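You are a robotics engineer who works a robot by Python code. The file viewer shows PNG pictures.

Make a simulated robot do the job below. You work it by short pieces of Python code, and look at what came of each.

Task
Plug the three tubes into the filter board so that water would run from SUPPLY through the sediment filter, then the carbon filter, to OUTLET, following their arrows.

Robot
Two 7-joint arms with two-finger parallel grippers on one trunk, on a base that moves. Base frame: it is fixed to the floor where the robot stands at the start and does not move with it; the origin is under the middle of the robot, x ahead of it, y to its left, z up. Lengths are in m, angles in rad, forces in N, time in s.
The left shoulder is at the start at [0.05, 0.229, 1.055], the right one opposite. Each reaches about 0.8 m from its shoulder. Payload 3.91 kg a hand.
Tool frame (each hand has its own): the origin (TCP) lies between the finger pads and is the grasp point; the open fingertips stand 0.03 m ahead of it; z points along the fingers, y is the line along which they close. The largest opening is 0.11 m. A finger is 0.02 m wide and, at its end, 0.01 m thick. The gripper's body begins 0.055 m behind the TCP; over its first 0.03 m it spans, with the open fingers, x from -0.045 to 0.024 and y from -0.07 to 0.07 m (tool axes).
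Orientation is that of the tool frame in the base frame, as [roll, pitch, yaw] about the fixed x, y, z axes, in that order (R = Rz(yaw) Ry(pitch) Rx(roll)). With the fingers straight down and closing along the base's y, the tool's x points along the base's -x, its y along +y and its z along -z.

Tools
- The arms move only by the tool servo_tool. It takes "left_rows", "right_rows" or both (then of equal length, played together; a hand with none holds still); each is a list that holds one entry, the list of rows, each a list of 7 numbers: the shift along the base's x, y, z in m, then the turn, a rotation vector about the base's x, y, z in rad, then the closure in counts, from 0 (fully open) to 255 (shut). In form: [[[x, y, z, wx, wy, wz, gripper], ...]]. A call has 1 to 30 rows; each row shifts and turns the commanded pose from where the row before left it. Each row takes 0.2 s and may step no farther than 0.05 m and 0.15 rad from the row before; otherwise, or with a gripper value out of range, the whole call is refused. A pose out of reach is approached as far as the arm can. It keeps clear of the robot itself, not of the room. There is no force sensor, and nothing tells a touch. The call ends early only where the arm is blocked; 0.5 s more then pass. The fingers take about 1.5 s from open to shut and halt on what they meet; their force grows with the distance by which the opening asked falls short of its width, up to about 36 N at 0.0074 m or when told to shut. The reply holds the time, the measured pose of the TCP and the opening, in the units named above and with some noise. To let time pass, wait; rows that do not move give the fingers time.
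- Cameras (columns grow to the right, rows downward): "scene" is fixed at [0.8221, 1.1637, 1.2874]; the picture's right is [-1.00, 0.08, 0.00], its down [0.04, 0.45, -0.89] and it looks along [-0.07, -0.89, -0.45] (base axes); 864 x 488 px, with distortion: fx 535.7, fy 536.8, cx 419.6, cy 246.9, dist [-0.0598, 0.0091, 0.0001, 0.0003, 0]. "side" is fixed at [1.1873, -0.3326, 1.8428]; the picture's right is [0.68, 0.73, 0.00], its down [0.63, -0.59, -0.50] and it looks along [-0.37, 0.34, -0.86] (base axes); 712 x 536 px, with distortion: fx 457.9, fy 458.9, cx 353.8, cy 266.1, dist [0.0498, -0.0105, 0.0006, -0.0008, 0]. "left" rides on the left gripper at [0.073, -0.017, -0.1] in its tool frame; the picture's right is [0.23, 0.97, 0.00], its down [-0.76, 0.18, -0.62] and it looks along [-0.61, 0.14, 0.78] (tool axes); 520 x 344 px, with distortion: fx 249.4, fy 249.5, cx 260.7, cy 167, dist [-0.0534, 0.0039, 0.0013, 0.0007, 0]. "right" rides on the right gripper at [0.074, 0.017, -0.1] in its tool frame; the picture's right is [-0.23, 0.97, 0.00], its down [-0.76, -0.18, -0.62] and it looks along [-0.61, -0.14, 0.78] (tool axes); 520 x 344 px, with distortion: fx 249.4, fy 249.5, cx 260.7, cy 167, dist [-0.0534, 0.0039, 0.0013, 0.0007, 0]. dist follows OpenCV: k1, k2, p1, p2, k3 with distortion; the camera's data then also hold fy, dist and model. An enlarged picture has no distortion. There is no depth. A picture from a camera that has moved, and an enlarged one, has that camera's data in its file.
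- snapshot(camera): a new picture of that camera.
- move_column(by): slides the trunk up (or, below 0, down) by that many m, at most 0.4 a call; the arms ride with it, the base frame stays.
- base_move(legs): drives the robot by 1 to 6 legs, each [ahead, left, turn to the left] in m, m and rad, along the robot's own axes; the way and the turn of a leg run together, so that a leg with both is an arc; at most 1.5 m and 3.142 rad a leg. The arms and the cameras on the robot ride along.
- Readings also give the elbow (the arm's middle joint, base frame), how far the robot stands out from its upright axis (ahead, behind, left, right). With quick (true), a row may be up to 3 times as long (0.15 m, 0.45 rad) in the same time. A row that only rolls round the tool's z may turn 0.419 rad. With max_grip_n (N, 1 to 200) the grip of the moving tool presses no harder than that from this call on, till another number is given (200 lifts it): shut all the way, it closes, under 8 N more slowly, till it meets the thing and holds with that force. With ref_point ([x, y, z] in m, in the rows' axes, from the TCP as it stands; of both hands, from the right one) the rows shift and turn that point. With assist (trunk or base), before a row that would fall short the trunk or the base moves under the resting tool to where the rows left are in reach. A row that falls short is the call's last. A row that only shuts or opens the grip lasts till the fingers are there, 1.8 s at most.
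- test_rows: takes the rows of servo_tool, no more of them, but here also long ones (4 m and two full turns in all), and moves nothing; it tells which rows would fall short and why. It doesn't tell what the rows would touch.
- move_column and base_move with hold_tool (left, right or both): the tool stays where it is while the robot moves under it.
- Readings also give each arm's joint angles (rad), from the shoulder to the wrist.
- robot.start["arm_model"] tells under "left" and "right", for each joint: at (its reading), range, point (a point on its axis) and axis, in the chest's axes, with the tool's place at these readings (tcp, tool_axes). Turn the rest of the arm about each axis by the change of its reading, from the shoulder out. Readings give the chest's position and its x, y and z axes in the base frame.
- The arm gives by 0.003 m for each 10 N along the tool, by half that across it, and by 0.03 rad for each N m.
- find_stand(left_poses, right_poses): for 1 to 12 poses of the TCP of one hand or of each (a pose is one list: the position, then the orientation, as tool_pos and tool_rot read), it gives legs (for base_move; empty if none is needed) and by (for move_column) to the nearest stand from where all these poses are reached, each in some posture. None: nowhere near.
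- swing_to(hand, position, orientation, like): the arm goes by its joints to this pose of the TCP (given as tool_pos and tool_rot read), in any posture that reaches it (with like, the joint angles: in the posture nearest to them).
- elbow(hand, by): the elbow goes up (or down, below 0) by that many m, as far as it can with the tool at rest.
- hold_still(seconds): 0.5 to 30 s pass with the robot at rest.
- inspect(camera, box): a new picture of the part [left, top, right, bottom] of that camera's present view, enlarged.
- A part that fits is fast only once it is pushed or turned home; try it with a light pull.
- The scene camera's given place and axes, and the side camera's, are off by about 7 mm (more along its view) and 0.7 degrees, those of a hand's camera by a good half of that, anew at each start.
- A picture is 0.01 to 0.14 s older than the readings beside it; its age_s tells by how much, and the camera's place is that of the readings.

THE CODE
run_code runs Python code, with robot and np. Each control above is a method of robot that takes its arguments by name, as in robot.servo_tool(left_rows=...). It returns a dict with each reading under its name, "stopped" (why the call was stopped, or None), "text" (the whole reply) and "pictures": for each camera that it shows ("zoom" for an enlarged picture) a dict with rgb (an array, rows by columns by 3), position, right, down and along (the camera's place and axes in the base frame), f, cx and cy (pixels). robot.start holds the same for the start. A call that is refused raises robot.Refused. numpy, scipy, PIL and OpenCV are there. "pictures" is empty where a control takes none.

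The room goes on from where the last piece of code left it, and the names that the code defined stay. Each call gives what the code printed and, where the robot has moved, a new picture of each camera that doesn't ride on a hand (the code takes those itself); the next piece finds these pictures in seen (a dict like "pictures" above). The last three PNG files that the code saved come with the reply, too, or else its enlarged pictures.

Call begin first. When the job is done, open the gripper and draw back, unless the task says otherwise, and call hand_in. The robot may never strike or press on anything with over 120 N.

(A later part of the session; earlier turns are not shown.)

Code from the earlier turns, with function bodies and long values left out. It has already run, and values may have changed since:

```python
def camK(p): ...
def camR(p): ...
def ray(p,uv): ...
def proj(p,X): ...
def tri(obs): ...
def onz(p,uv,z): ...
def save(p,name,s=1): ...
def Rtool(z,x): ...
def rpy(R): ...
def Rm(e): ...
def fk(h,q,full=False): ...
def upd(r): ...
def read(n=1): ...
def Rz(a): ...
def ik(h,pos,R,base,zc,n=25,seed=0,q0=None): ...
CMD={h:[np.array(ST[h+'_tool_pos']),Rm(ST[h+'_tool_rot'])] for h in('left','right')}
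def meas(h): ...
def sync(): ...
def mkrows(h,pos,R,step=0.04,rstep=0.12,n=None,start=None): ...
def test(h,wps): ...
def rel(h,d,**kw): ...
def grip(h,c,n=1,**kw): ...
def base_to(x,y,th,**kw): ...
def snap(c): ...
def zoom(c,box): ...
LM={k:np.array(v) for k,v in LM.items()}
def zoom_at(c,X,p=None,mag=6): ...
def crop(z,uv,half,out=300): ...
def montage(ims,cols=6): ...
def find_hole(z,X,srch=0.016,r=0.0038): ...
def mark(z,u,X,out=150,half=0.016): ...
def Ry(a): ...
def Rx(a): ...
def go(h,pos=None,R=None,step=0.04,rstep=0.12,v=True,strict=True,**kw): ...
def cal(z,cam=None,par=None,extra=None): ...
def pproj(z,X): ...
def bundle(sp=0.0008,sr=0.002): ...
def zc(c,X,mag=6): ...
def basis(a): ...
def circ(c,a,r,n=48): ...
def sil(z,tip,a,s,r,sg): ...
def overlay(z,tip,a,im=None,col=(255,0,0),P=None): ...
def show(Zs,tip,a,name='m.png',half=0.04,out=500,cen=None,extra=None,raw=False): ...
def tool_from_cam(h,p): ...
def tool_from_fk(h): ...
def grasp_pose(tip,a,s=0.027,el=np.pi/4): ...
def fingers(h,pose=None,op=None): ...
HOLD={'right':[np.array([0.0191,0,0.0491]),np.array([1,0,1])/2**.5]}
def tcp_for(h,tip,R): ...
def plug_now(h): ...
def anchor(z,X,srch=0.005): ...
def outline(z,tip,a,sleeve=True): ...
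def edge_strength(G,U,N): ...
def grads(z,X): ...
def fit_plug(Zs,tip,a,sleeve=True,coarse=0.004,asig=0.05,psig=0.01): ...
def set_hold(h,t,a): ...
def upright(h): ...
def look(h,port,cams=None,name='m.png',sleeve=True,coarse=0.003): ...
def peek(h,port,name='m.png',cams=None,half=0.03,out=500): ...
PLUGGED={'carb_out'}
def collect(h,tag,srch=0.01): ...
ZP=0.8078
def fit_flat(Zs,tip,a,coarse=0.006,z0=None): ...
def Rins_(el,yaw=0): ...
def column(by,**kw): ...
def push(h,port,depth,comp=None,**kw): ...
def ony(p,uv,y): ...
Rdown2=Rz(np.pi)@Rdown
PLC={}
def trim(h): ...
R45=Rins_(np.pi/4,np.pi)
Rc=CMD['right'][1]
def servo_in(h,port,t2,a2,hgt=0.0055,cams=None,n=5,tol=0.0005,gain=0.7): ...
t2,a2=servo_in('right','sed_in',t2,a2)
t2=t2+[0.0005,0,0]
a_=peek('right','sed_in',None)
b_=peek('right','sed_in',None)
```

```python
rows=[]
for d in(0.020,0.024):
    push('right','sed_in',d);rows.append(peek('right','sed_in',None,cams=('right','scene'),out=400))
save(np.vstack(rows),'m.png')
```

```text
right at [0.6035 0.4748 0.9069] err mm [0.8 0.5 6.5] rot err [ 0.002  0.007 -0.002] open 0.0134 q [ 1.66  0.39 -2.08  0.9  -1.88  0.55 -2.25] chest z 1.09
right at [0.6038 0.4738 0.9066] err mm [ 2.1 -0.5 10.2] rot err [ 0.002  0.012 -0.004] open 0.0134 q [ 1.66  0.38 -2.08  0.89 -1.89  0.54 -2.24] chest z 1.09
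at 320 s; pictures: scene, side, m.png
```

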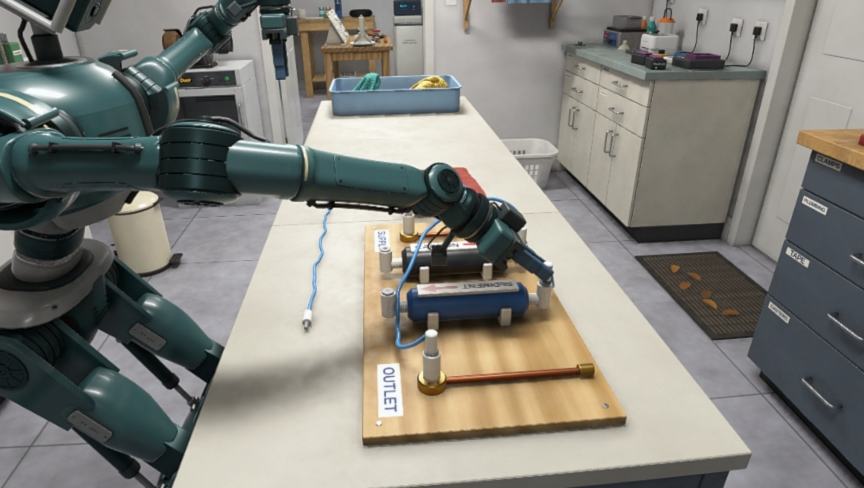

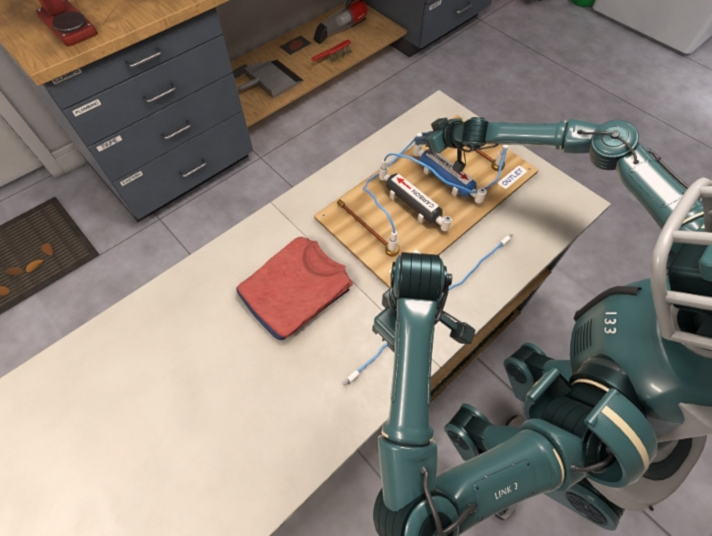

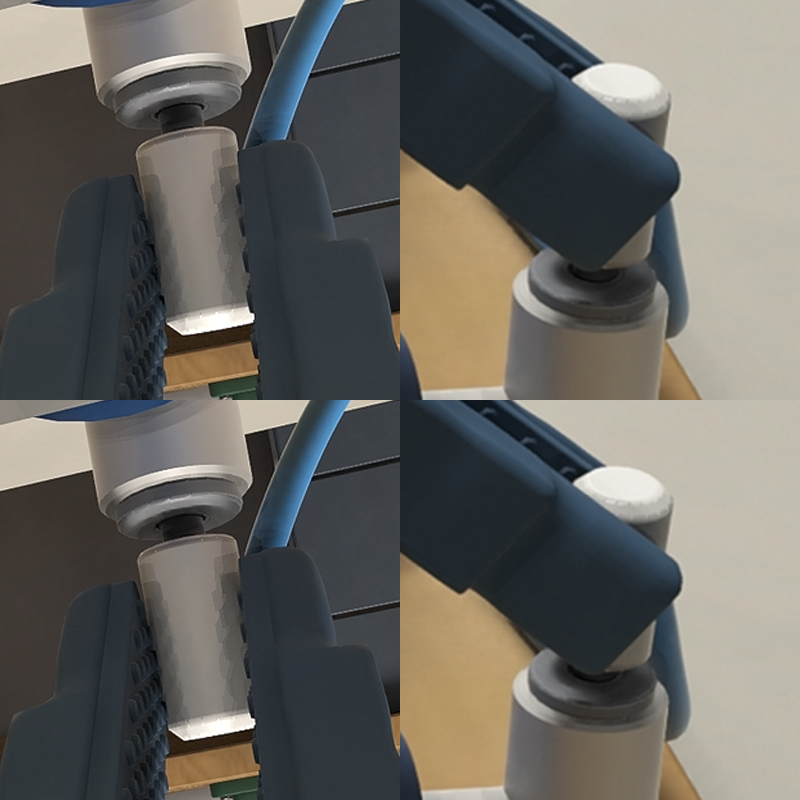

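```python
rows=[]
for d,c in((0.015,-0.0005),(0.020,0.0),(0.023,0.0005)):
    push('right','sed_in',d,c);rows.append(peek('right','sed_in',None,out=400))
save(np.vstack(rows),'m.png')
```

```text
right at [0.6038 0.4738 0.9066] err mm [-1.4 -0.5  1.2] rot err [ 0.002  0.012 -0.004] open 0.0134 q [ 1.67  0.39 -2.08  0.91 -1.9   0.55 -2.22] chest z 1.0918
right at [0.6041 0.4739 0.9065] err mm [-0.6 -0.4  6.1] rot err [0.    0.017 0.001] open 0.0134 q [ 1.67  0.39 -2.08  0.91 -1.91  0.54 -2.21] chest z 1.0904
right at [0.6042 0.4739 0.9064] err mm [ 0.  -0.4  9. ] rot err [ 0.001  0.02  -0.   ] open 0.0134 q [ 1.66  0.39 -2.08  0.91 -1.91  0.53 -2.21] chest z 1.0921
at 323 s; pictures: scene, side, m.png
```

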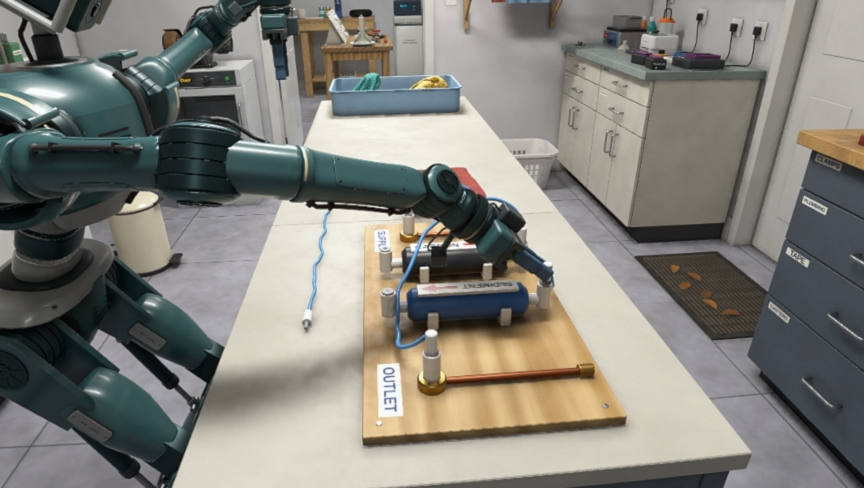

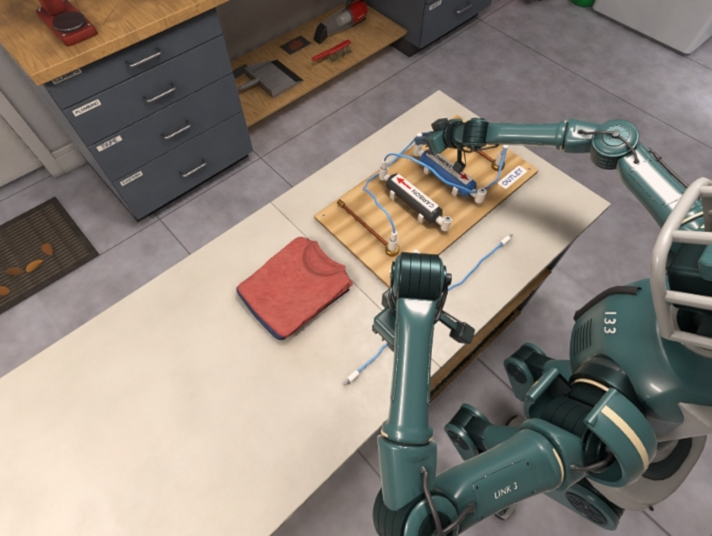

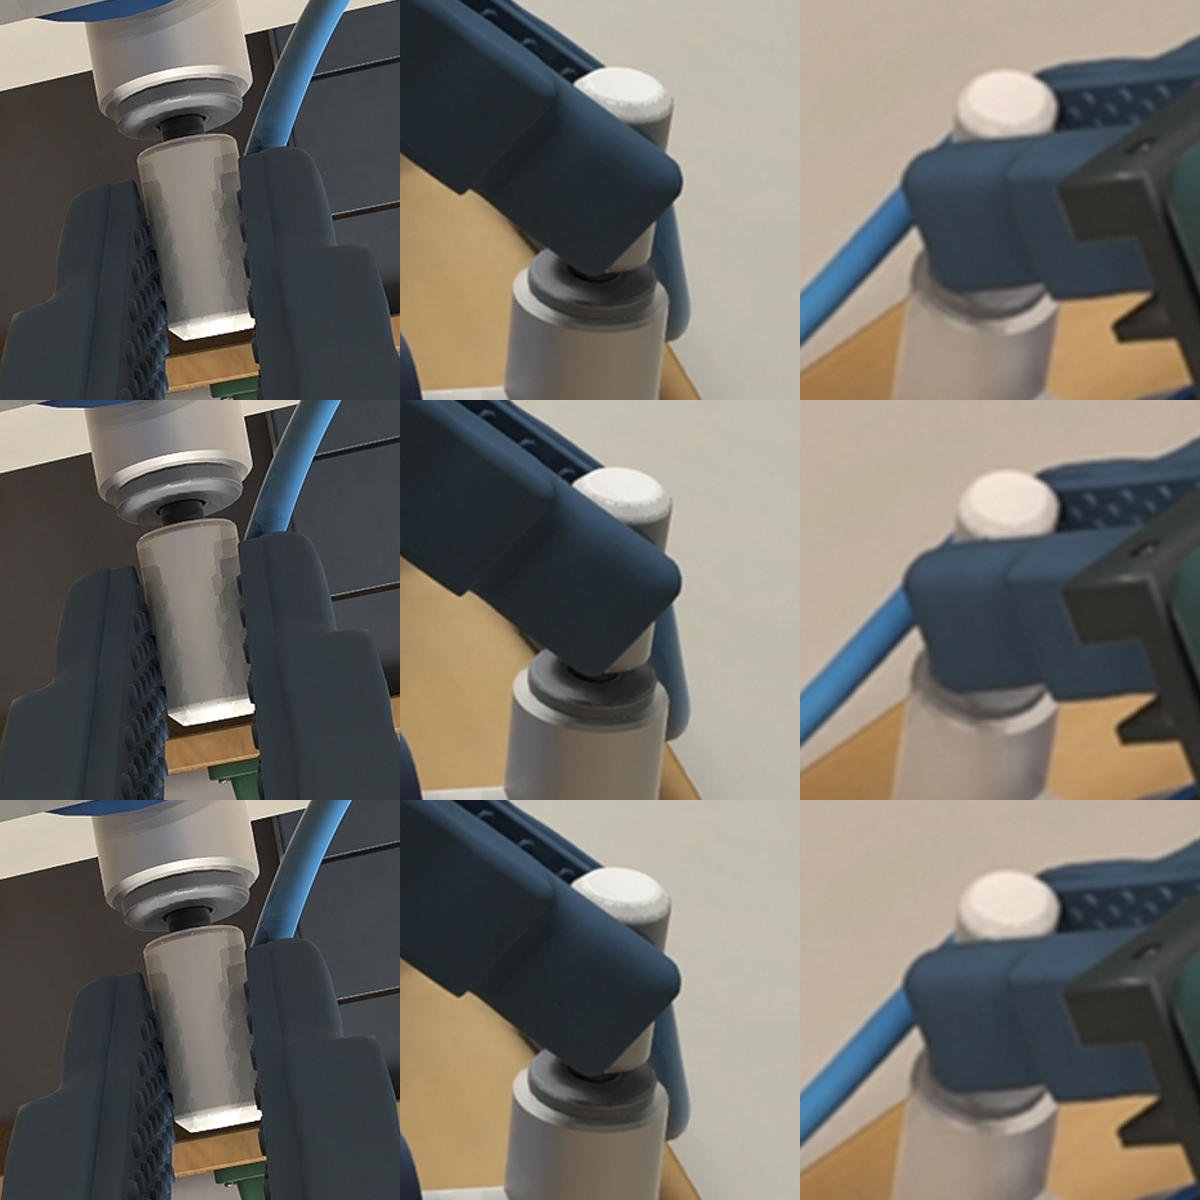

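```python
push('right','sed_in',0.014,-0.0005)
P=LM['sed_in'];cen=P+[0,0,0.016]
Zs=[zc(c,cen,6 if c in('scene','side') else 3) for c in('right','scene','side')]
up=np.array([0,0,1.])
show(Zs,P-[0,0,0.0118],-up,half=0.03,cen=cen,extra=[circ(P,up,0.0093),circ(P-up*0.004,up,0.0115)],raw=True)
```

```text
right at [0.6039 0.474  0.9065] err mm [-1.3 -0.3  0.1] rot err [-0.     0.015  0.   ] open 0.0134 q [ 1.67  0.39 -2.08  0.92 -1.9   0.54 -2.22] chest z 1.0914
at 324 s; pictures: scene, side, m.png
```

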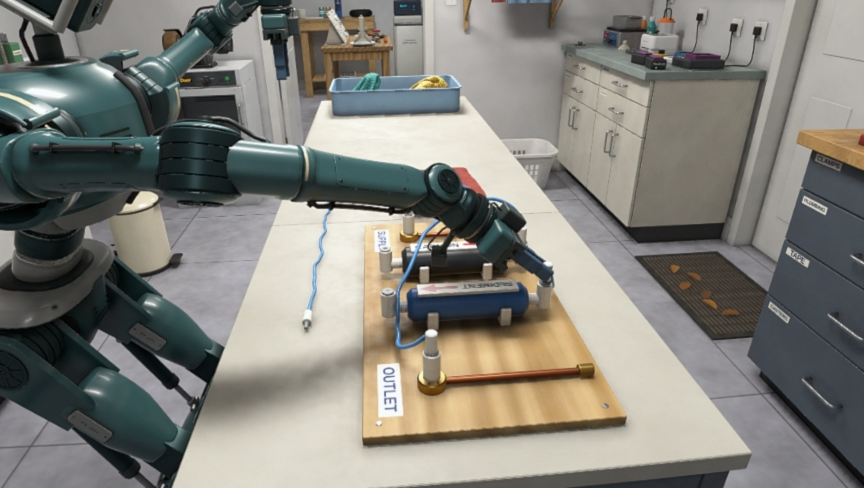

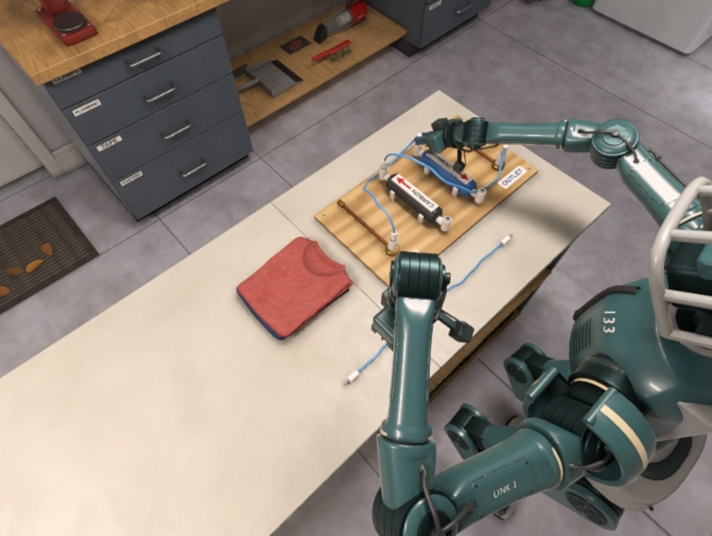

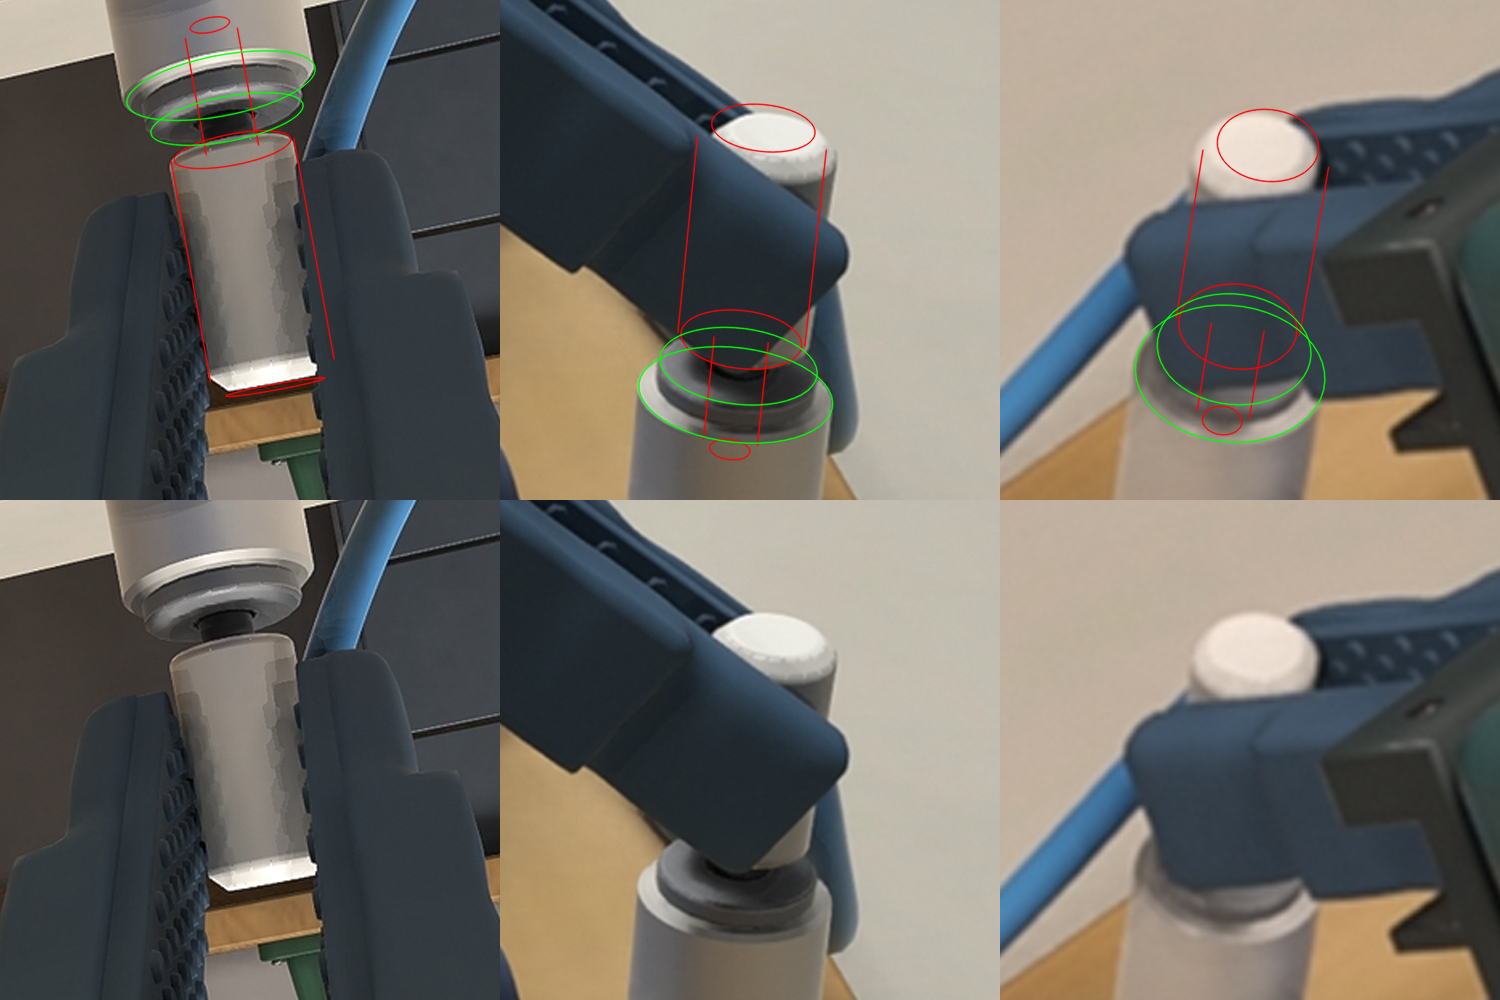

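```python
rows=[]
for d,c in((0.014,-0.0018),(0.022,-0.0008),(0.0255,-0.0002)):
    push('right','sed_in',d,c);rows.append(peek('right','sed_in',None,out=400))
save(np.vstack(rows),'m.png')
```

```text
right at [0.6043 0.474  0.9065] err mm [-2.2 -0.3  0.1] rot err [-0.     0.015  0.001] open 0.0134 q [ 1.67  0.4  -2.08  0.92 -1.91  0.54 -2.22] chest z 1.0914
right at [0.6046 0.4749 0.9076] err mm [-0.9  0.6  9.2] rot err [-0.     0.019  0.001] open 0.0134 q [ 1.67  0.39 -2.08  0.92 -1.92  0.53 -2.21] chest z 1.0918
right at [0.6041 0.4759 0.9023] err mm [-0.8  1.6  7.4] rot err [ 0.001  0.019 -0.002] open 0.0134 q [ 1.66  0.39 -2.08  0.91 -1.92  0.53 -2.2 ] chest z 1.0916
at 326 s; pictures: scene, side, m.png
```

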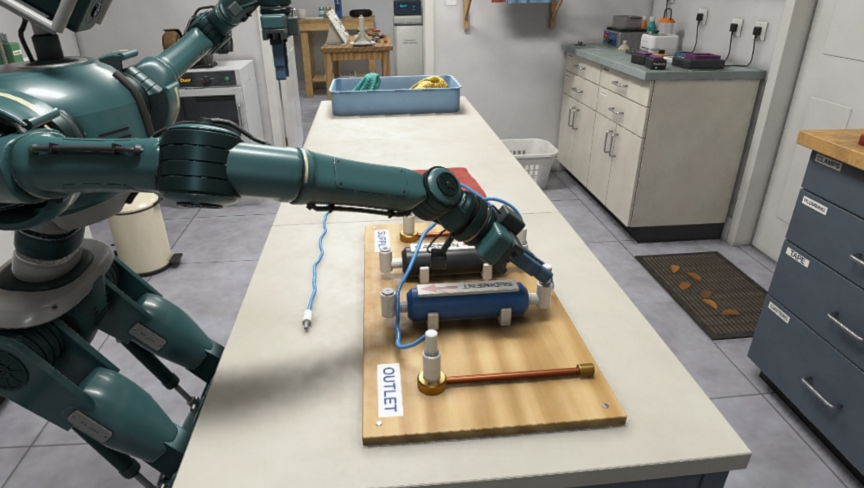

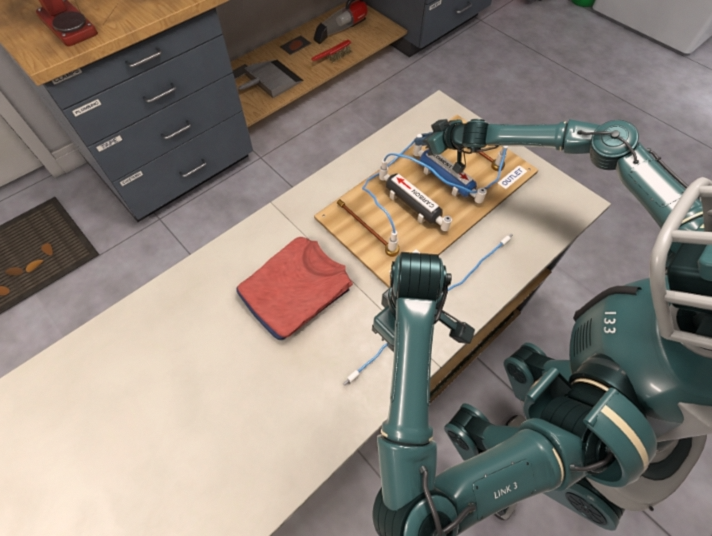

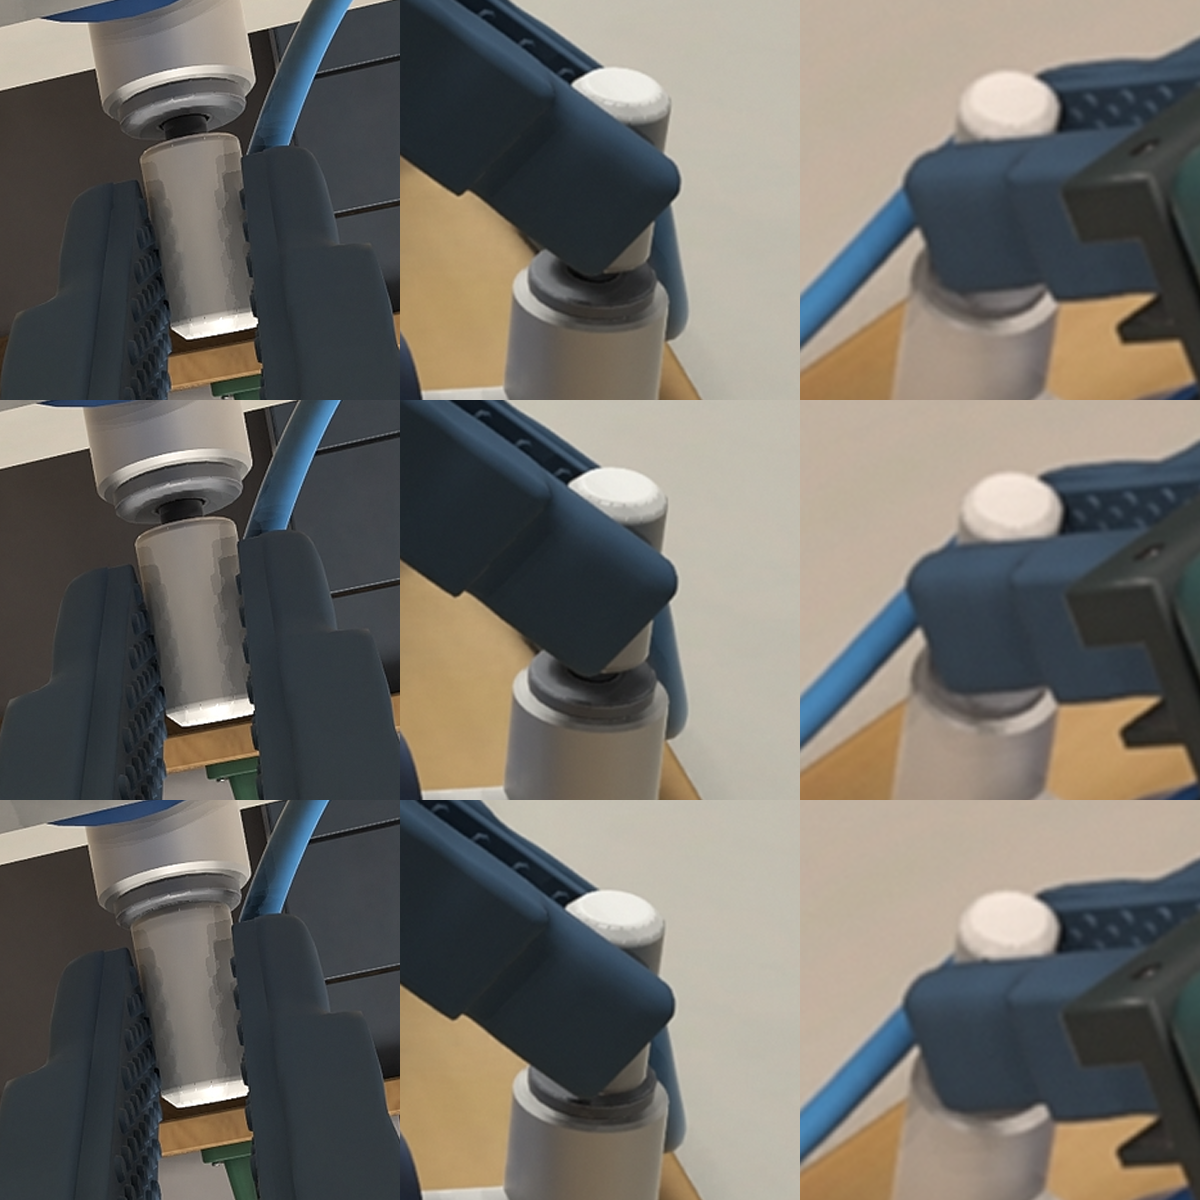

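```python
rows=[]
for d,c in((0.0265,0.0),(0.018,-0.0003),(0.013,-0.0008),(0.0175,-0.0003)):
    push('right','sed_in',d,c);rows.append(peek('right','sed_in',None,cams=('right','scene'),out=350))
save(np.vstack([np.hstack(rows[:2]),np.hstack(rows[2:])]),'m.png')
```

```text
right at [0.6042 0.4759 0.9022] err mm [-0.5  1.6  8.3] rot err [-0.     0.021  0.   ] open 0.0134 q [ 1.66  0.39 -2.08  0.91 -1.92  0.53 -2.2 ] chest z 1.0914
right at [0.6039 0.4758 0.9024] err mm [-1.1  1.5 -0. ] rot err [ 0.002  0.015 -0.001] open 0.0134 q [ 1.66  0.39 -2.08  0.92 -1.92  0.54 -2.21] chest z 1.0912
right at [0.6038 0.4758 0.9026] err mm [-1.7  1.5 -4.8] rot err [0.    0.004 0.002] open 0.0134 q [ 1.66  0.39 -2.08  0.92 -1.9   0.55 -2.22] chest z 1.0904
right at [0.6039 0.4758 0.9026] err mm [-1.1  1.5 -0.3] rot err [ 0.001  0.005 -0.001] open 0.0134 q [ 1.66  0.39 -2.08  0.91 -1.9   0.55 -2.23] chest z 1.0914
at 329 s; pictures: scene, side, m.png
```

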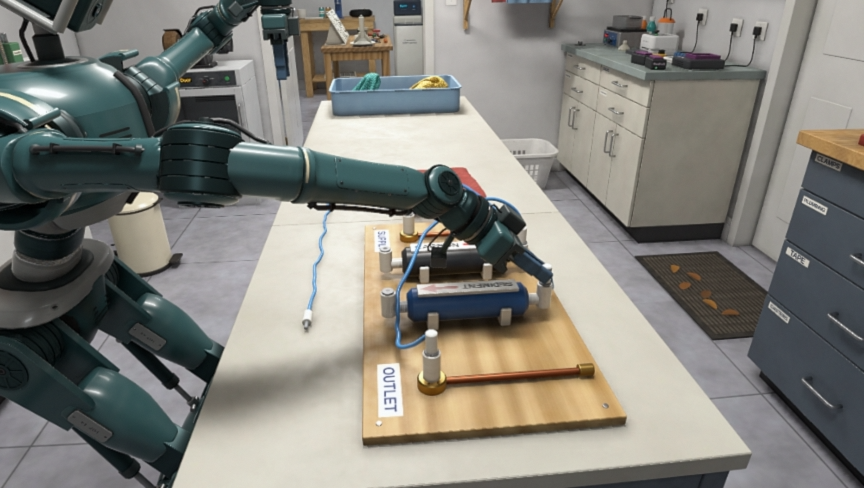

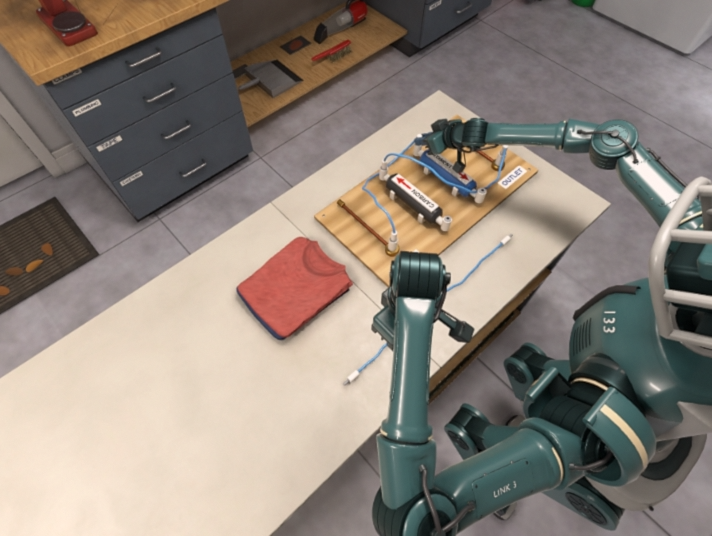

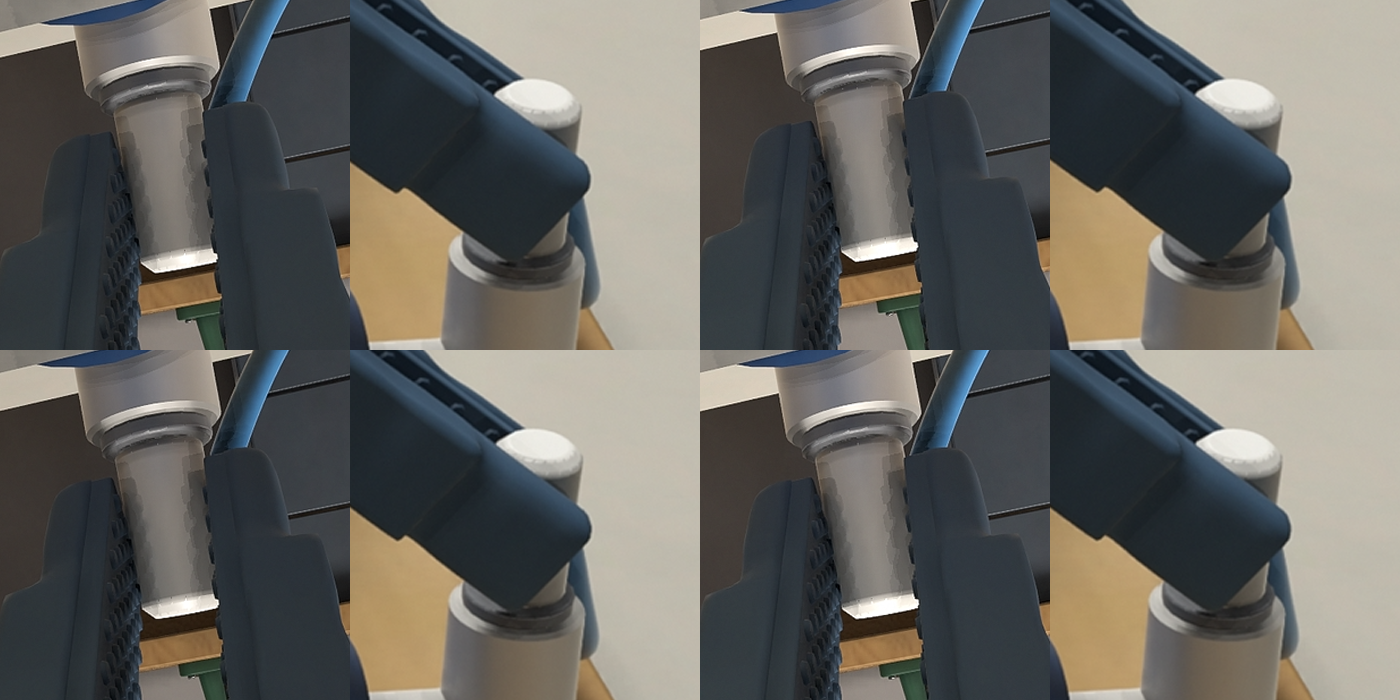

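```python
grip('right',185)
go('right',CMD['right'][0]-0.04*CMD['right'][1][:,2]+[0,0,0.02],None,step=0.012)
go('right',CMD['right'][0]+[0.06,0.0,0.10],None,step=0.03)
go('right',[1.02,0.58,1.13],Rdown2)
PLUGGED.add('sed_in')
base_to(1.39,0.25,np.pi)
base_to(1.39,0.46,np.pi)
save(zoom('scene',[290,150,640,450]),'scene.png')
X=PLC['B_left'][0];a=np.array([0,1.,0]);Zs=[zc('scene',X)];t,a=fit_flat(Zs,X,a,coarse=0.005)
```

```text
right opening 0.0305
right at [0.6369 0.4769 0.9472] err mm [ 1.3  2.6 -1.4] rot err [ 0.    -0.003 -0.001] open 0.0305 q [ 1.8   0.5  -2.08  1.17 -1.96  0.65 -2.12] chest z 1.0913
right at [0.6962 0.4755 1.0453] err mm [ 0.6  1.2 -3.3] rot err [ 0.    -0.003  0.001] open 0.0305 q [ 2.06  0.65 -2.07  1.48 -1.9   0.85 -2.11] chest z 1.0895
right at [1.0185 0.5784 1.1294] err mm [-1.5 -1.6 -0.6] rot err [ 0.004  0.01  -0.   ] open 0.0305 q [ 2.61  1.16 -2.02  1.91 -1.03  1.93 -2.38] chest z 1.0882
base [1.3918, 0.2496, -3.142] stands out [0.391, 0.295, 0.573, 0.574]
base [1.3885, 0.4603, 3.141] stands out [0.391, 0.295, 0.574, 0.574]
  flat fit (np.float64(2.0667942793598724), array([0.9518, 0.467 , 0.8078]), array([0., 1., 0.]))
at 339 s; pictures: scene, side, scene.png
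```

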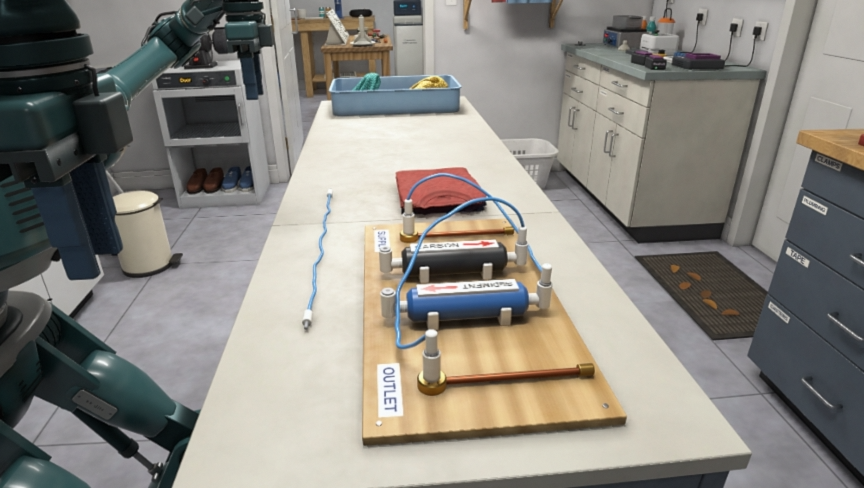

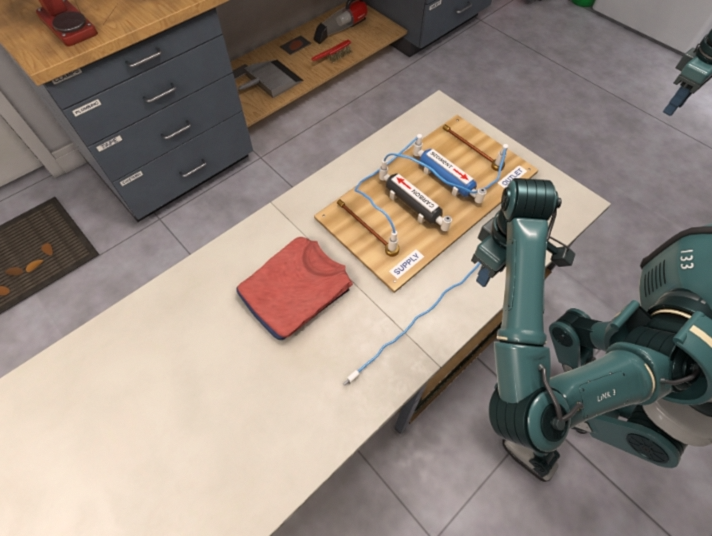

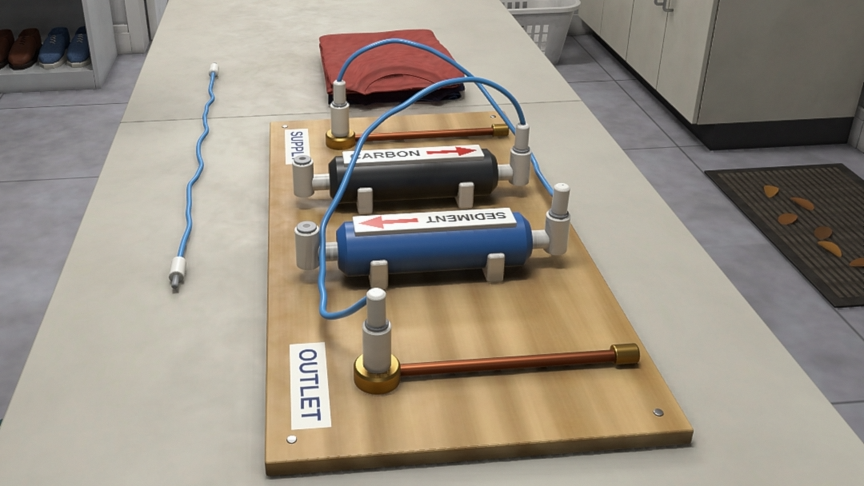

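```python
grip('left',178)
t=np.array([0.9517,0.4677,ZP]);a=np.array([0,1.,0]);gp,gR=grasp_pose(t,a)
test('left',[(gp+[0,0,0.2],gR),(gp,None)])
go('left',gp+[0,0,0.2],gR)
go('left',gp+[0,0,0.025],gR,step=0.025);trim('left')
go('left',gp+[0,0,0.007],gR,step=0.006);trim('left')
go('left',gp+[0,0,0.0],gR,step=0.003);trim('left')
Z={c:zc(c,t-a*0.025,6 if c!='left' else 3) for c in('left','scene','side')}
show(Z.values(),t,a,half=0.04,extra=fingers('left'),raw=True);print(CMD['left'][0]-gp)
```

```text
left opening 0.0331
every row is in reach
left at [0.9522 0.4177 1.0273] err mm [ 0.5 -1.8 -1.7] rot err [-0.002 -0.008 -0.003] open 0.0331 q [ 2.06  0.74 -1.96  1.86 -0.7   0.8  -0.78] chest z 1.0876
left at [0.9543 0.4203 0.8533] err mm [ 2.6  0.8 -0.7] rot err [ 0.002 -0.004 -0.003] open 0.0331 q [ 1.7   0.69 -2.08  1.84 -0.89  0.5  -0.94] chest z 1.0899
  trim [array([ 2.6,  0.5, -0.4]), array([ 0.9,  0.4, -1.1]), array([ 1.6,  0.2, -0.7])] [-0.001 -0.004 -0.003]
left at [0.9527 0.4188 0.8361] err mm [ 1.  -0.7  0.1] rot err [-0.002  0.004  0.007] open 0.0331 q [ 1.67  0.68 -2.09  1.83 -0.92  0.47 -0.96] chest z 1.0898
  trim [array([ 1. , -0.5,  0.4]), array([ 0.2, -0. ,  0.6]), array([ 0.1, -1.4,  0.6])] [-0.001  0.005  0.006]
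left at [0.9513 0.4197 0.8277] err mm [-0.4  0.2 -1.3] rot err [-0.001 -0.003 -0.002] open 0.0331 q [ 1.64  0.67 -2.08  1.8  -0.91  0.48 -0.98] chest z 1.0898
  trim [array([-0.7,  0.1, -1.5]), array([-2.5,  0.5,  0.5]), array([-1. , -0.5, -0.2])] [-0.002 -0.004 -0.002]
[-0.0015  0.0002 -0.0004]
at 348 s; pictures: scene, side, m.png
```

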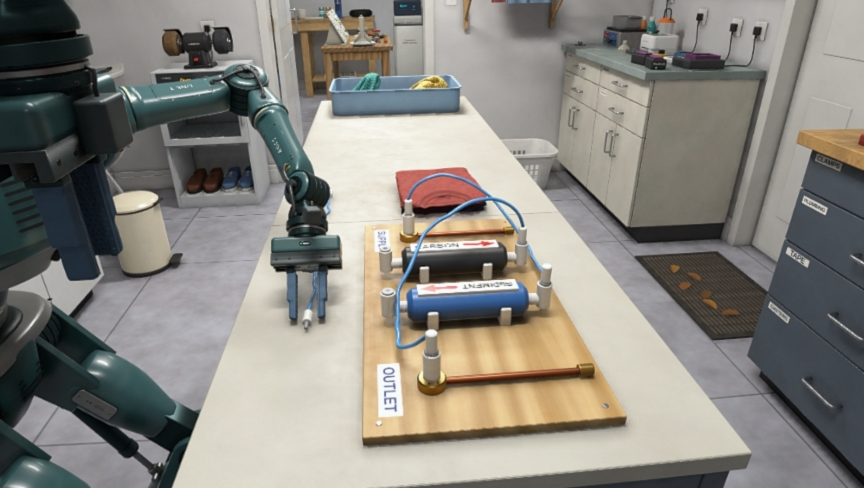

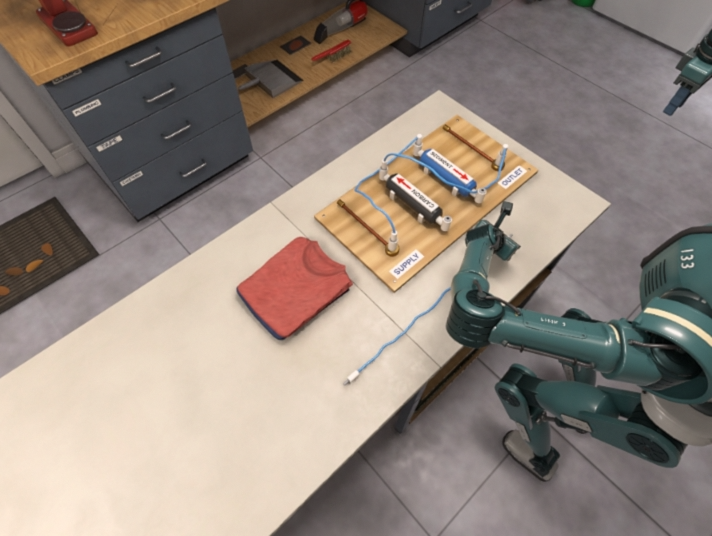

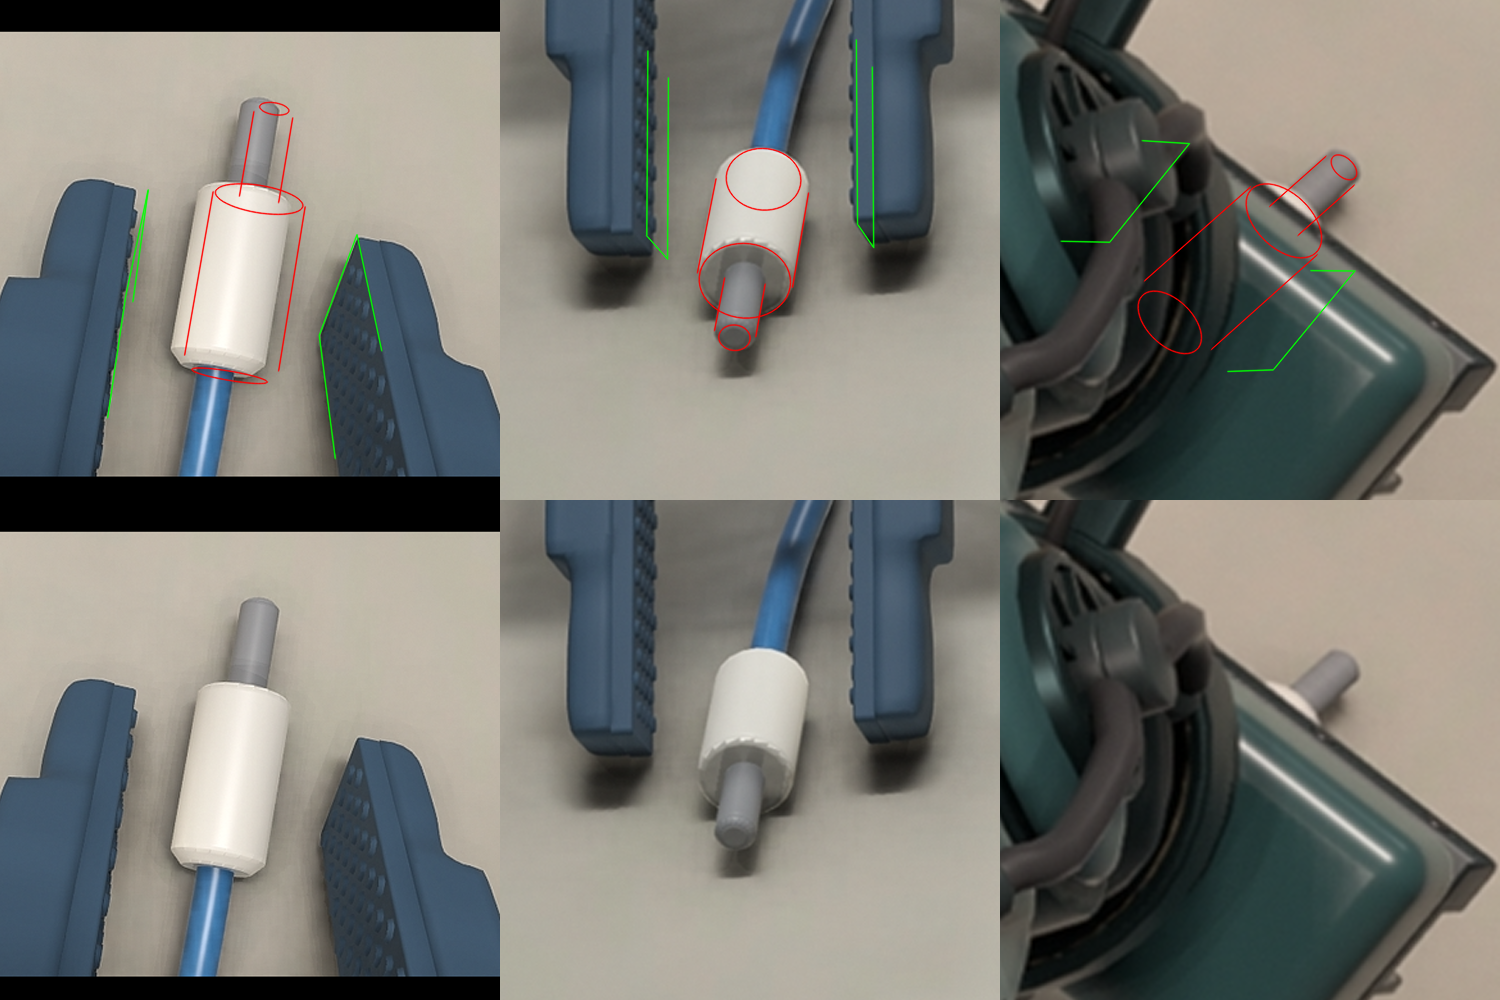

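```python
grip('left',255)
HOLD['left']=[np.array([0.0195,0.0005,0.0485]),np.array([1,0,1])/2**.5]
rel('left',[0,0,0.05],step=0.015)
hov=tcp_for('left',LM['carb_in']+[0,0,0.025],R45)
test('left',[([0.94,0.37,0.97],None),([0.90,0.335,0.98],R45),(hov,None),(hov-[0,0,0.05],None)])
go('left',[0.94,0.37,0.97],None,step=0.025)
go('left',[0.90,0.335,0.98],R45,rstep=0.1)
go('left',hov+[0,0,0.02],R45,step=0.015)
go('left',hov,R45,step=0.01)
upd(robot.hold_still(seconds=0.5))
t2,a2,Zs=look('left','carb_in',coarse=0.006,cams=('left','scene'))
```

```text
left opening 0.0134
left at [0.9481 0.419  0.8776] err mm [-2.1 -0.6 -1.1] rot err [-0.002 -0.001 -0.002] open 0.0134 q [ 1.76  0.7  -2.07  1.84 -0.87  0.55 -0.92] chest z 1.0912
every row is in reach
left at [0.9396 0.3723 0.9695] err mm [-0.4  2.3 -0.5] rot err [-0.001 -0.    -0.002] open 0.0134 q [ 1.91  0.86 -1.96  1.86 -0.78  0.81 -0.93] chest z 1.0912
left at [0.9008 0.3353 0.9794] err mm [ 0.8  0.3 -0.6] rot err [-0.    -0.004  0.   ] open 0.0134 q [ 2.25  0.56 -2.22  2.17 -2.09  1.07 -1.37] chest z 1.0874
left at [0.8419 0.3363 0.9669] err mm [-0.4  0.6  0.5] rot err [-0.007 -0.001 -0.001] open 0.0134 q [ 2.11  0.54 -2.17  1.95 -2.11  1.02 -1.51] chest z 1.0894
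left at [0.8412 0.3357 0.9464] err mm [-1.1 -0.  -0. ] rot err [-0.008 -0.003 -0.002] open 0.0134 q [ 2.06  0.53 -2.19  1.95 -2.17  1.01 -1.46] chest z 1.0894
  anchor left 64 [-0.71  0.17] mm
  anchor scene 36 [-0.13  0.03] mm
  fit n [33, 43] med res mm 0.10 tip [0.8221 0.3358 0.8997] axis [ 0.0083 -0.0045 -1.    ]
rel port mm [ 0.36  0.6  26.37]
at 361 s; pictures: scene, side, m.png
```

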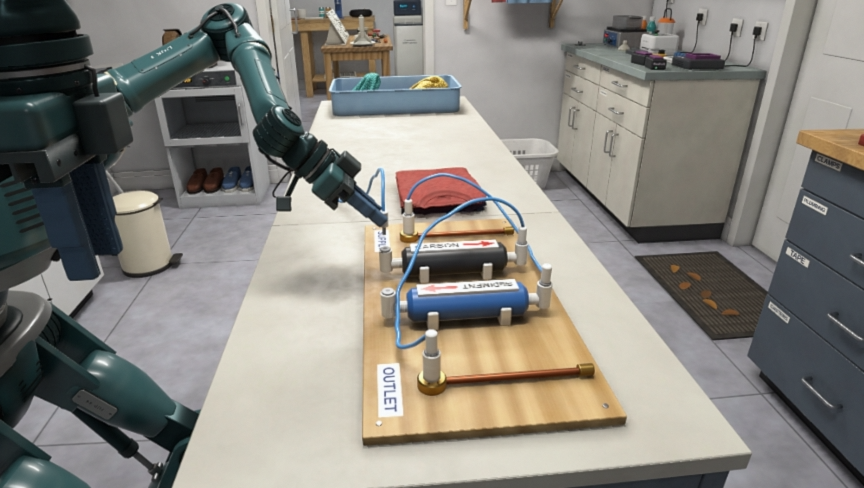

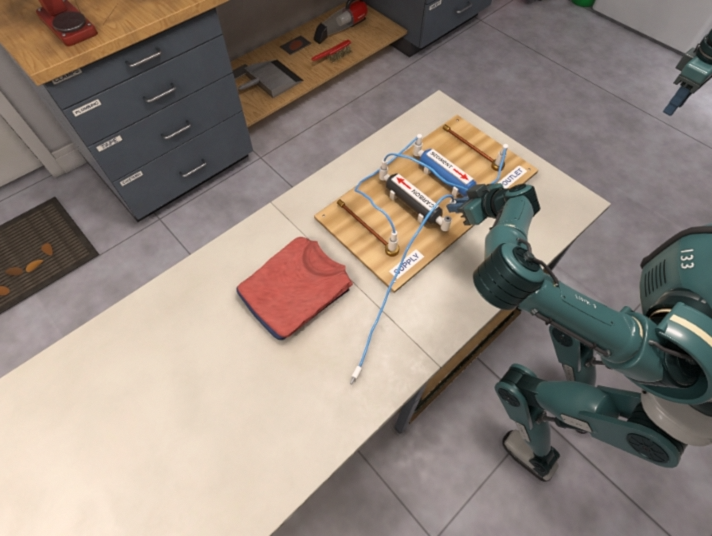

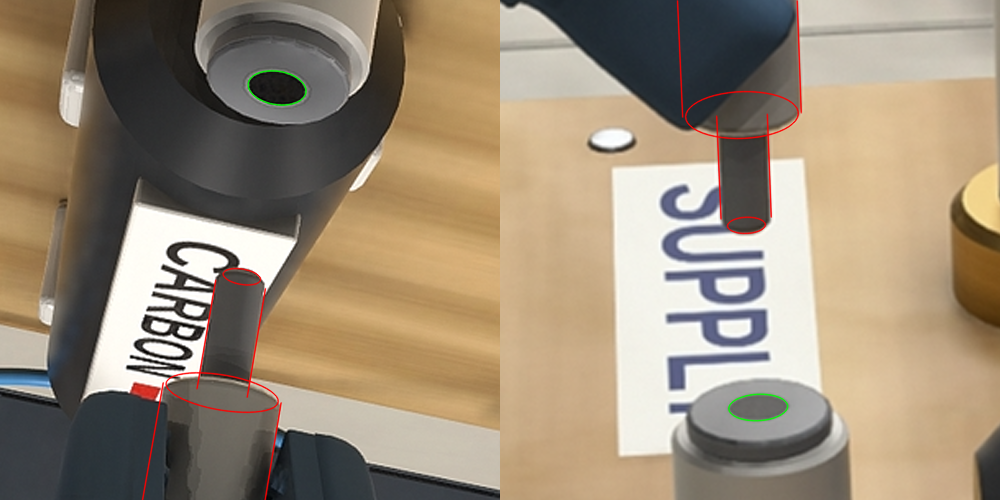

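```python
def anchor(z,X,srch=0.005):
    if z['cam'] in('scene','side'): return z
    u,b=find_hole(z,X,srch=srch);z=dict(z);d=u-proj(z,X)[0]
    if b>12: z['cx']+=d[0];z['cy']+=d[1]
    print('  anchor',z['cam'],round(b),np.round(d/z['f']*np.linalg.norm(X-z['position'])*1e3,2),'mm')
    return z
set_hold('left',t2,a2);Rc=CMD['left'][1]
go('left',tcp_for('left',LM['carb_in']+[0,0,0.006],Rc),Rc,step=0.005)
upd(robot.hold_still(seconds=0.5))
t2,a2,Zs=look('left','carb_in',cams=('left','scene'))
t2,a2=servo_in('left','carb_in',t2,a2,cams=('left','scene'),n=3)
```

```text
hold [array([ 0.0188, -0.0001,  0.0473]), array([0.7129, 0.0045, 0.7012])]
left at [0.8427 0.3354 0.9259] err mm [ 0.8  0.3 -0.1] rot err [-0.007 -0.    -0.   ] open 0.0134 q [ 2.02  0.53 -2.2   1.95 -2.23  1.01 -1.43] chest z 1.0894
  anchor left 53 [-1.14  0.5 ] mm
  fit n [42, 42] med res mm 0.09 tip [0.8222 0.335  0.8804] axis [ 0.0081 -0.0118 -0.9999]
rel port mm [ 0.46 -0.28  7.04]
  hold [array([0.0184, 0.0002, 0.0462]), array([0.7128, 0.0118, 0.7013])]
  anchor left 46 [-0.62 -0.12] mm
  fit n [44, 43] med res mm 0.10 tip [0.8212 0.3352 0.8793] axis [ 0.0079 -0.0066 -0.9999]
rel port mm [-0.57 -0.08  6.01]
  hold [array([0.0179, 0.0002, 0.0467]), array([0.7126, 0.0066, 0.7015])]
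  anchor left 50 [-1.38  0.95] mm
  fit n [39, 43] med res mm 0.10 tip [0.8212 0.3362 0.8783] axis [ 0.0063 -0.0076 -1.    ]
rel port mm [-0.51  0.98  4.99]
  hold [array([ 0.0181, -0.0008,  0.0474]), array([0.7115, 0.0076, 0.7026])]
  anchor left 49 [-0.26  0.51] mm
  fit n [43, 44] med res mm 0.10 tip [0.8222 0.3353 0.8793] axis [ 0.008  -0.0057 -1.    ]
rel port mm [0.44 0.1  5.94]
  hold [array([ 0.0181, -0.0006,  0.0466]), array([0.7127, 0.0057, 0.7014])]
at 379 s; pictures: scene, side, m.png
```

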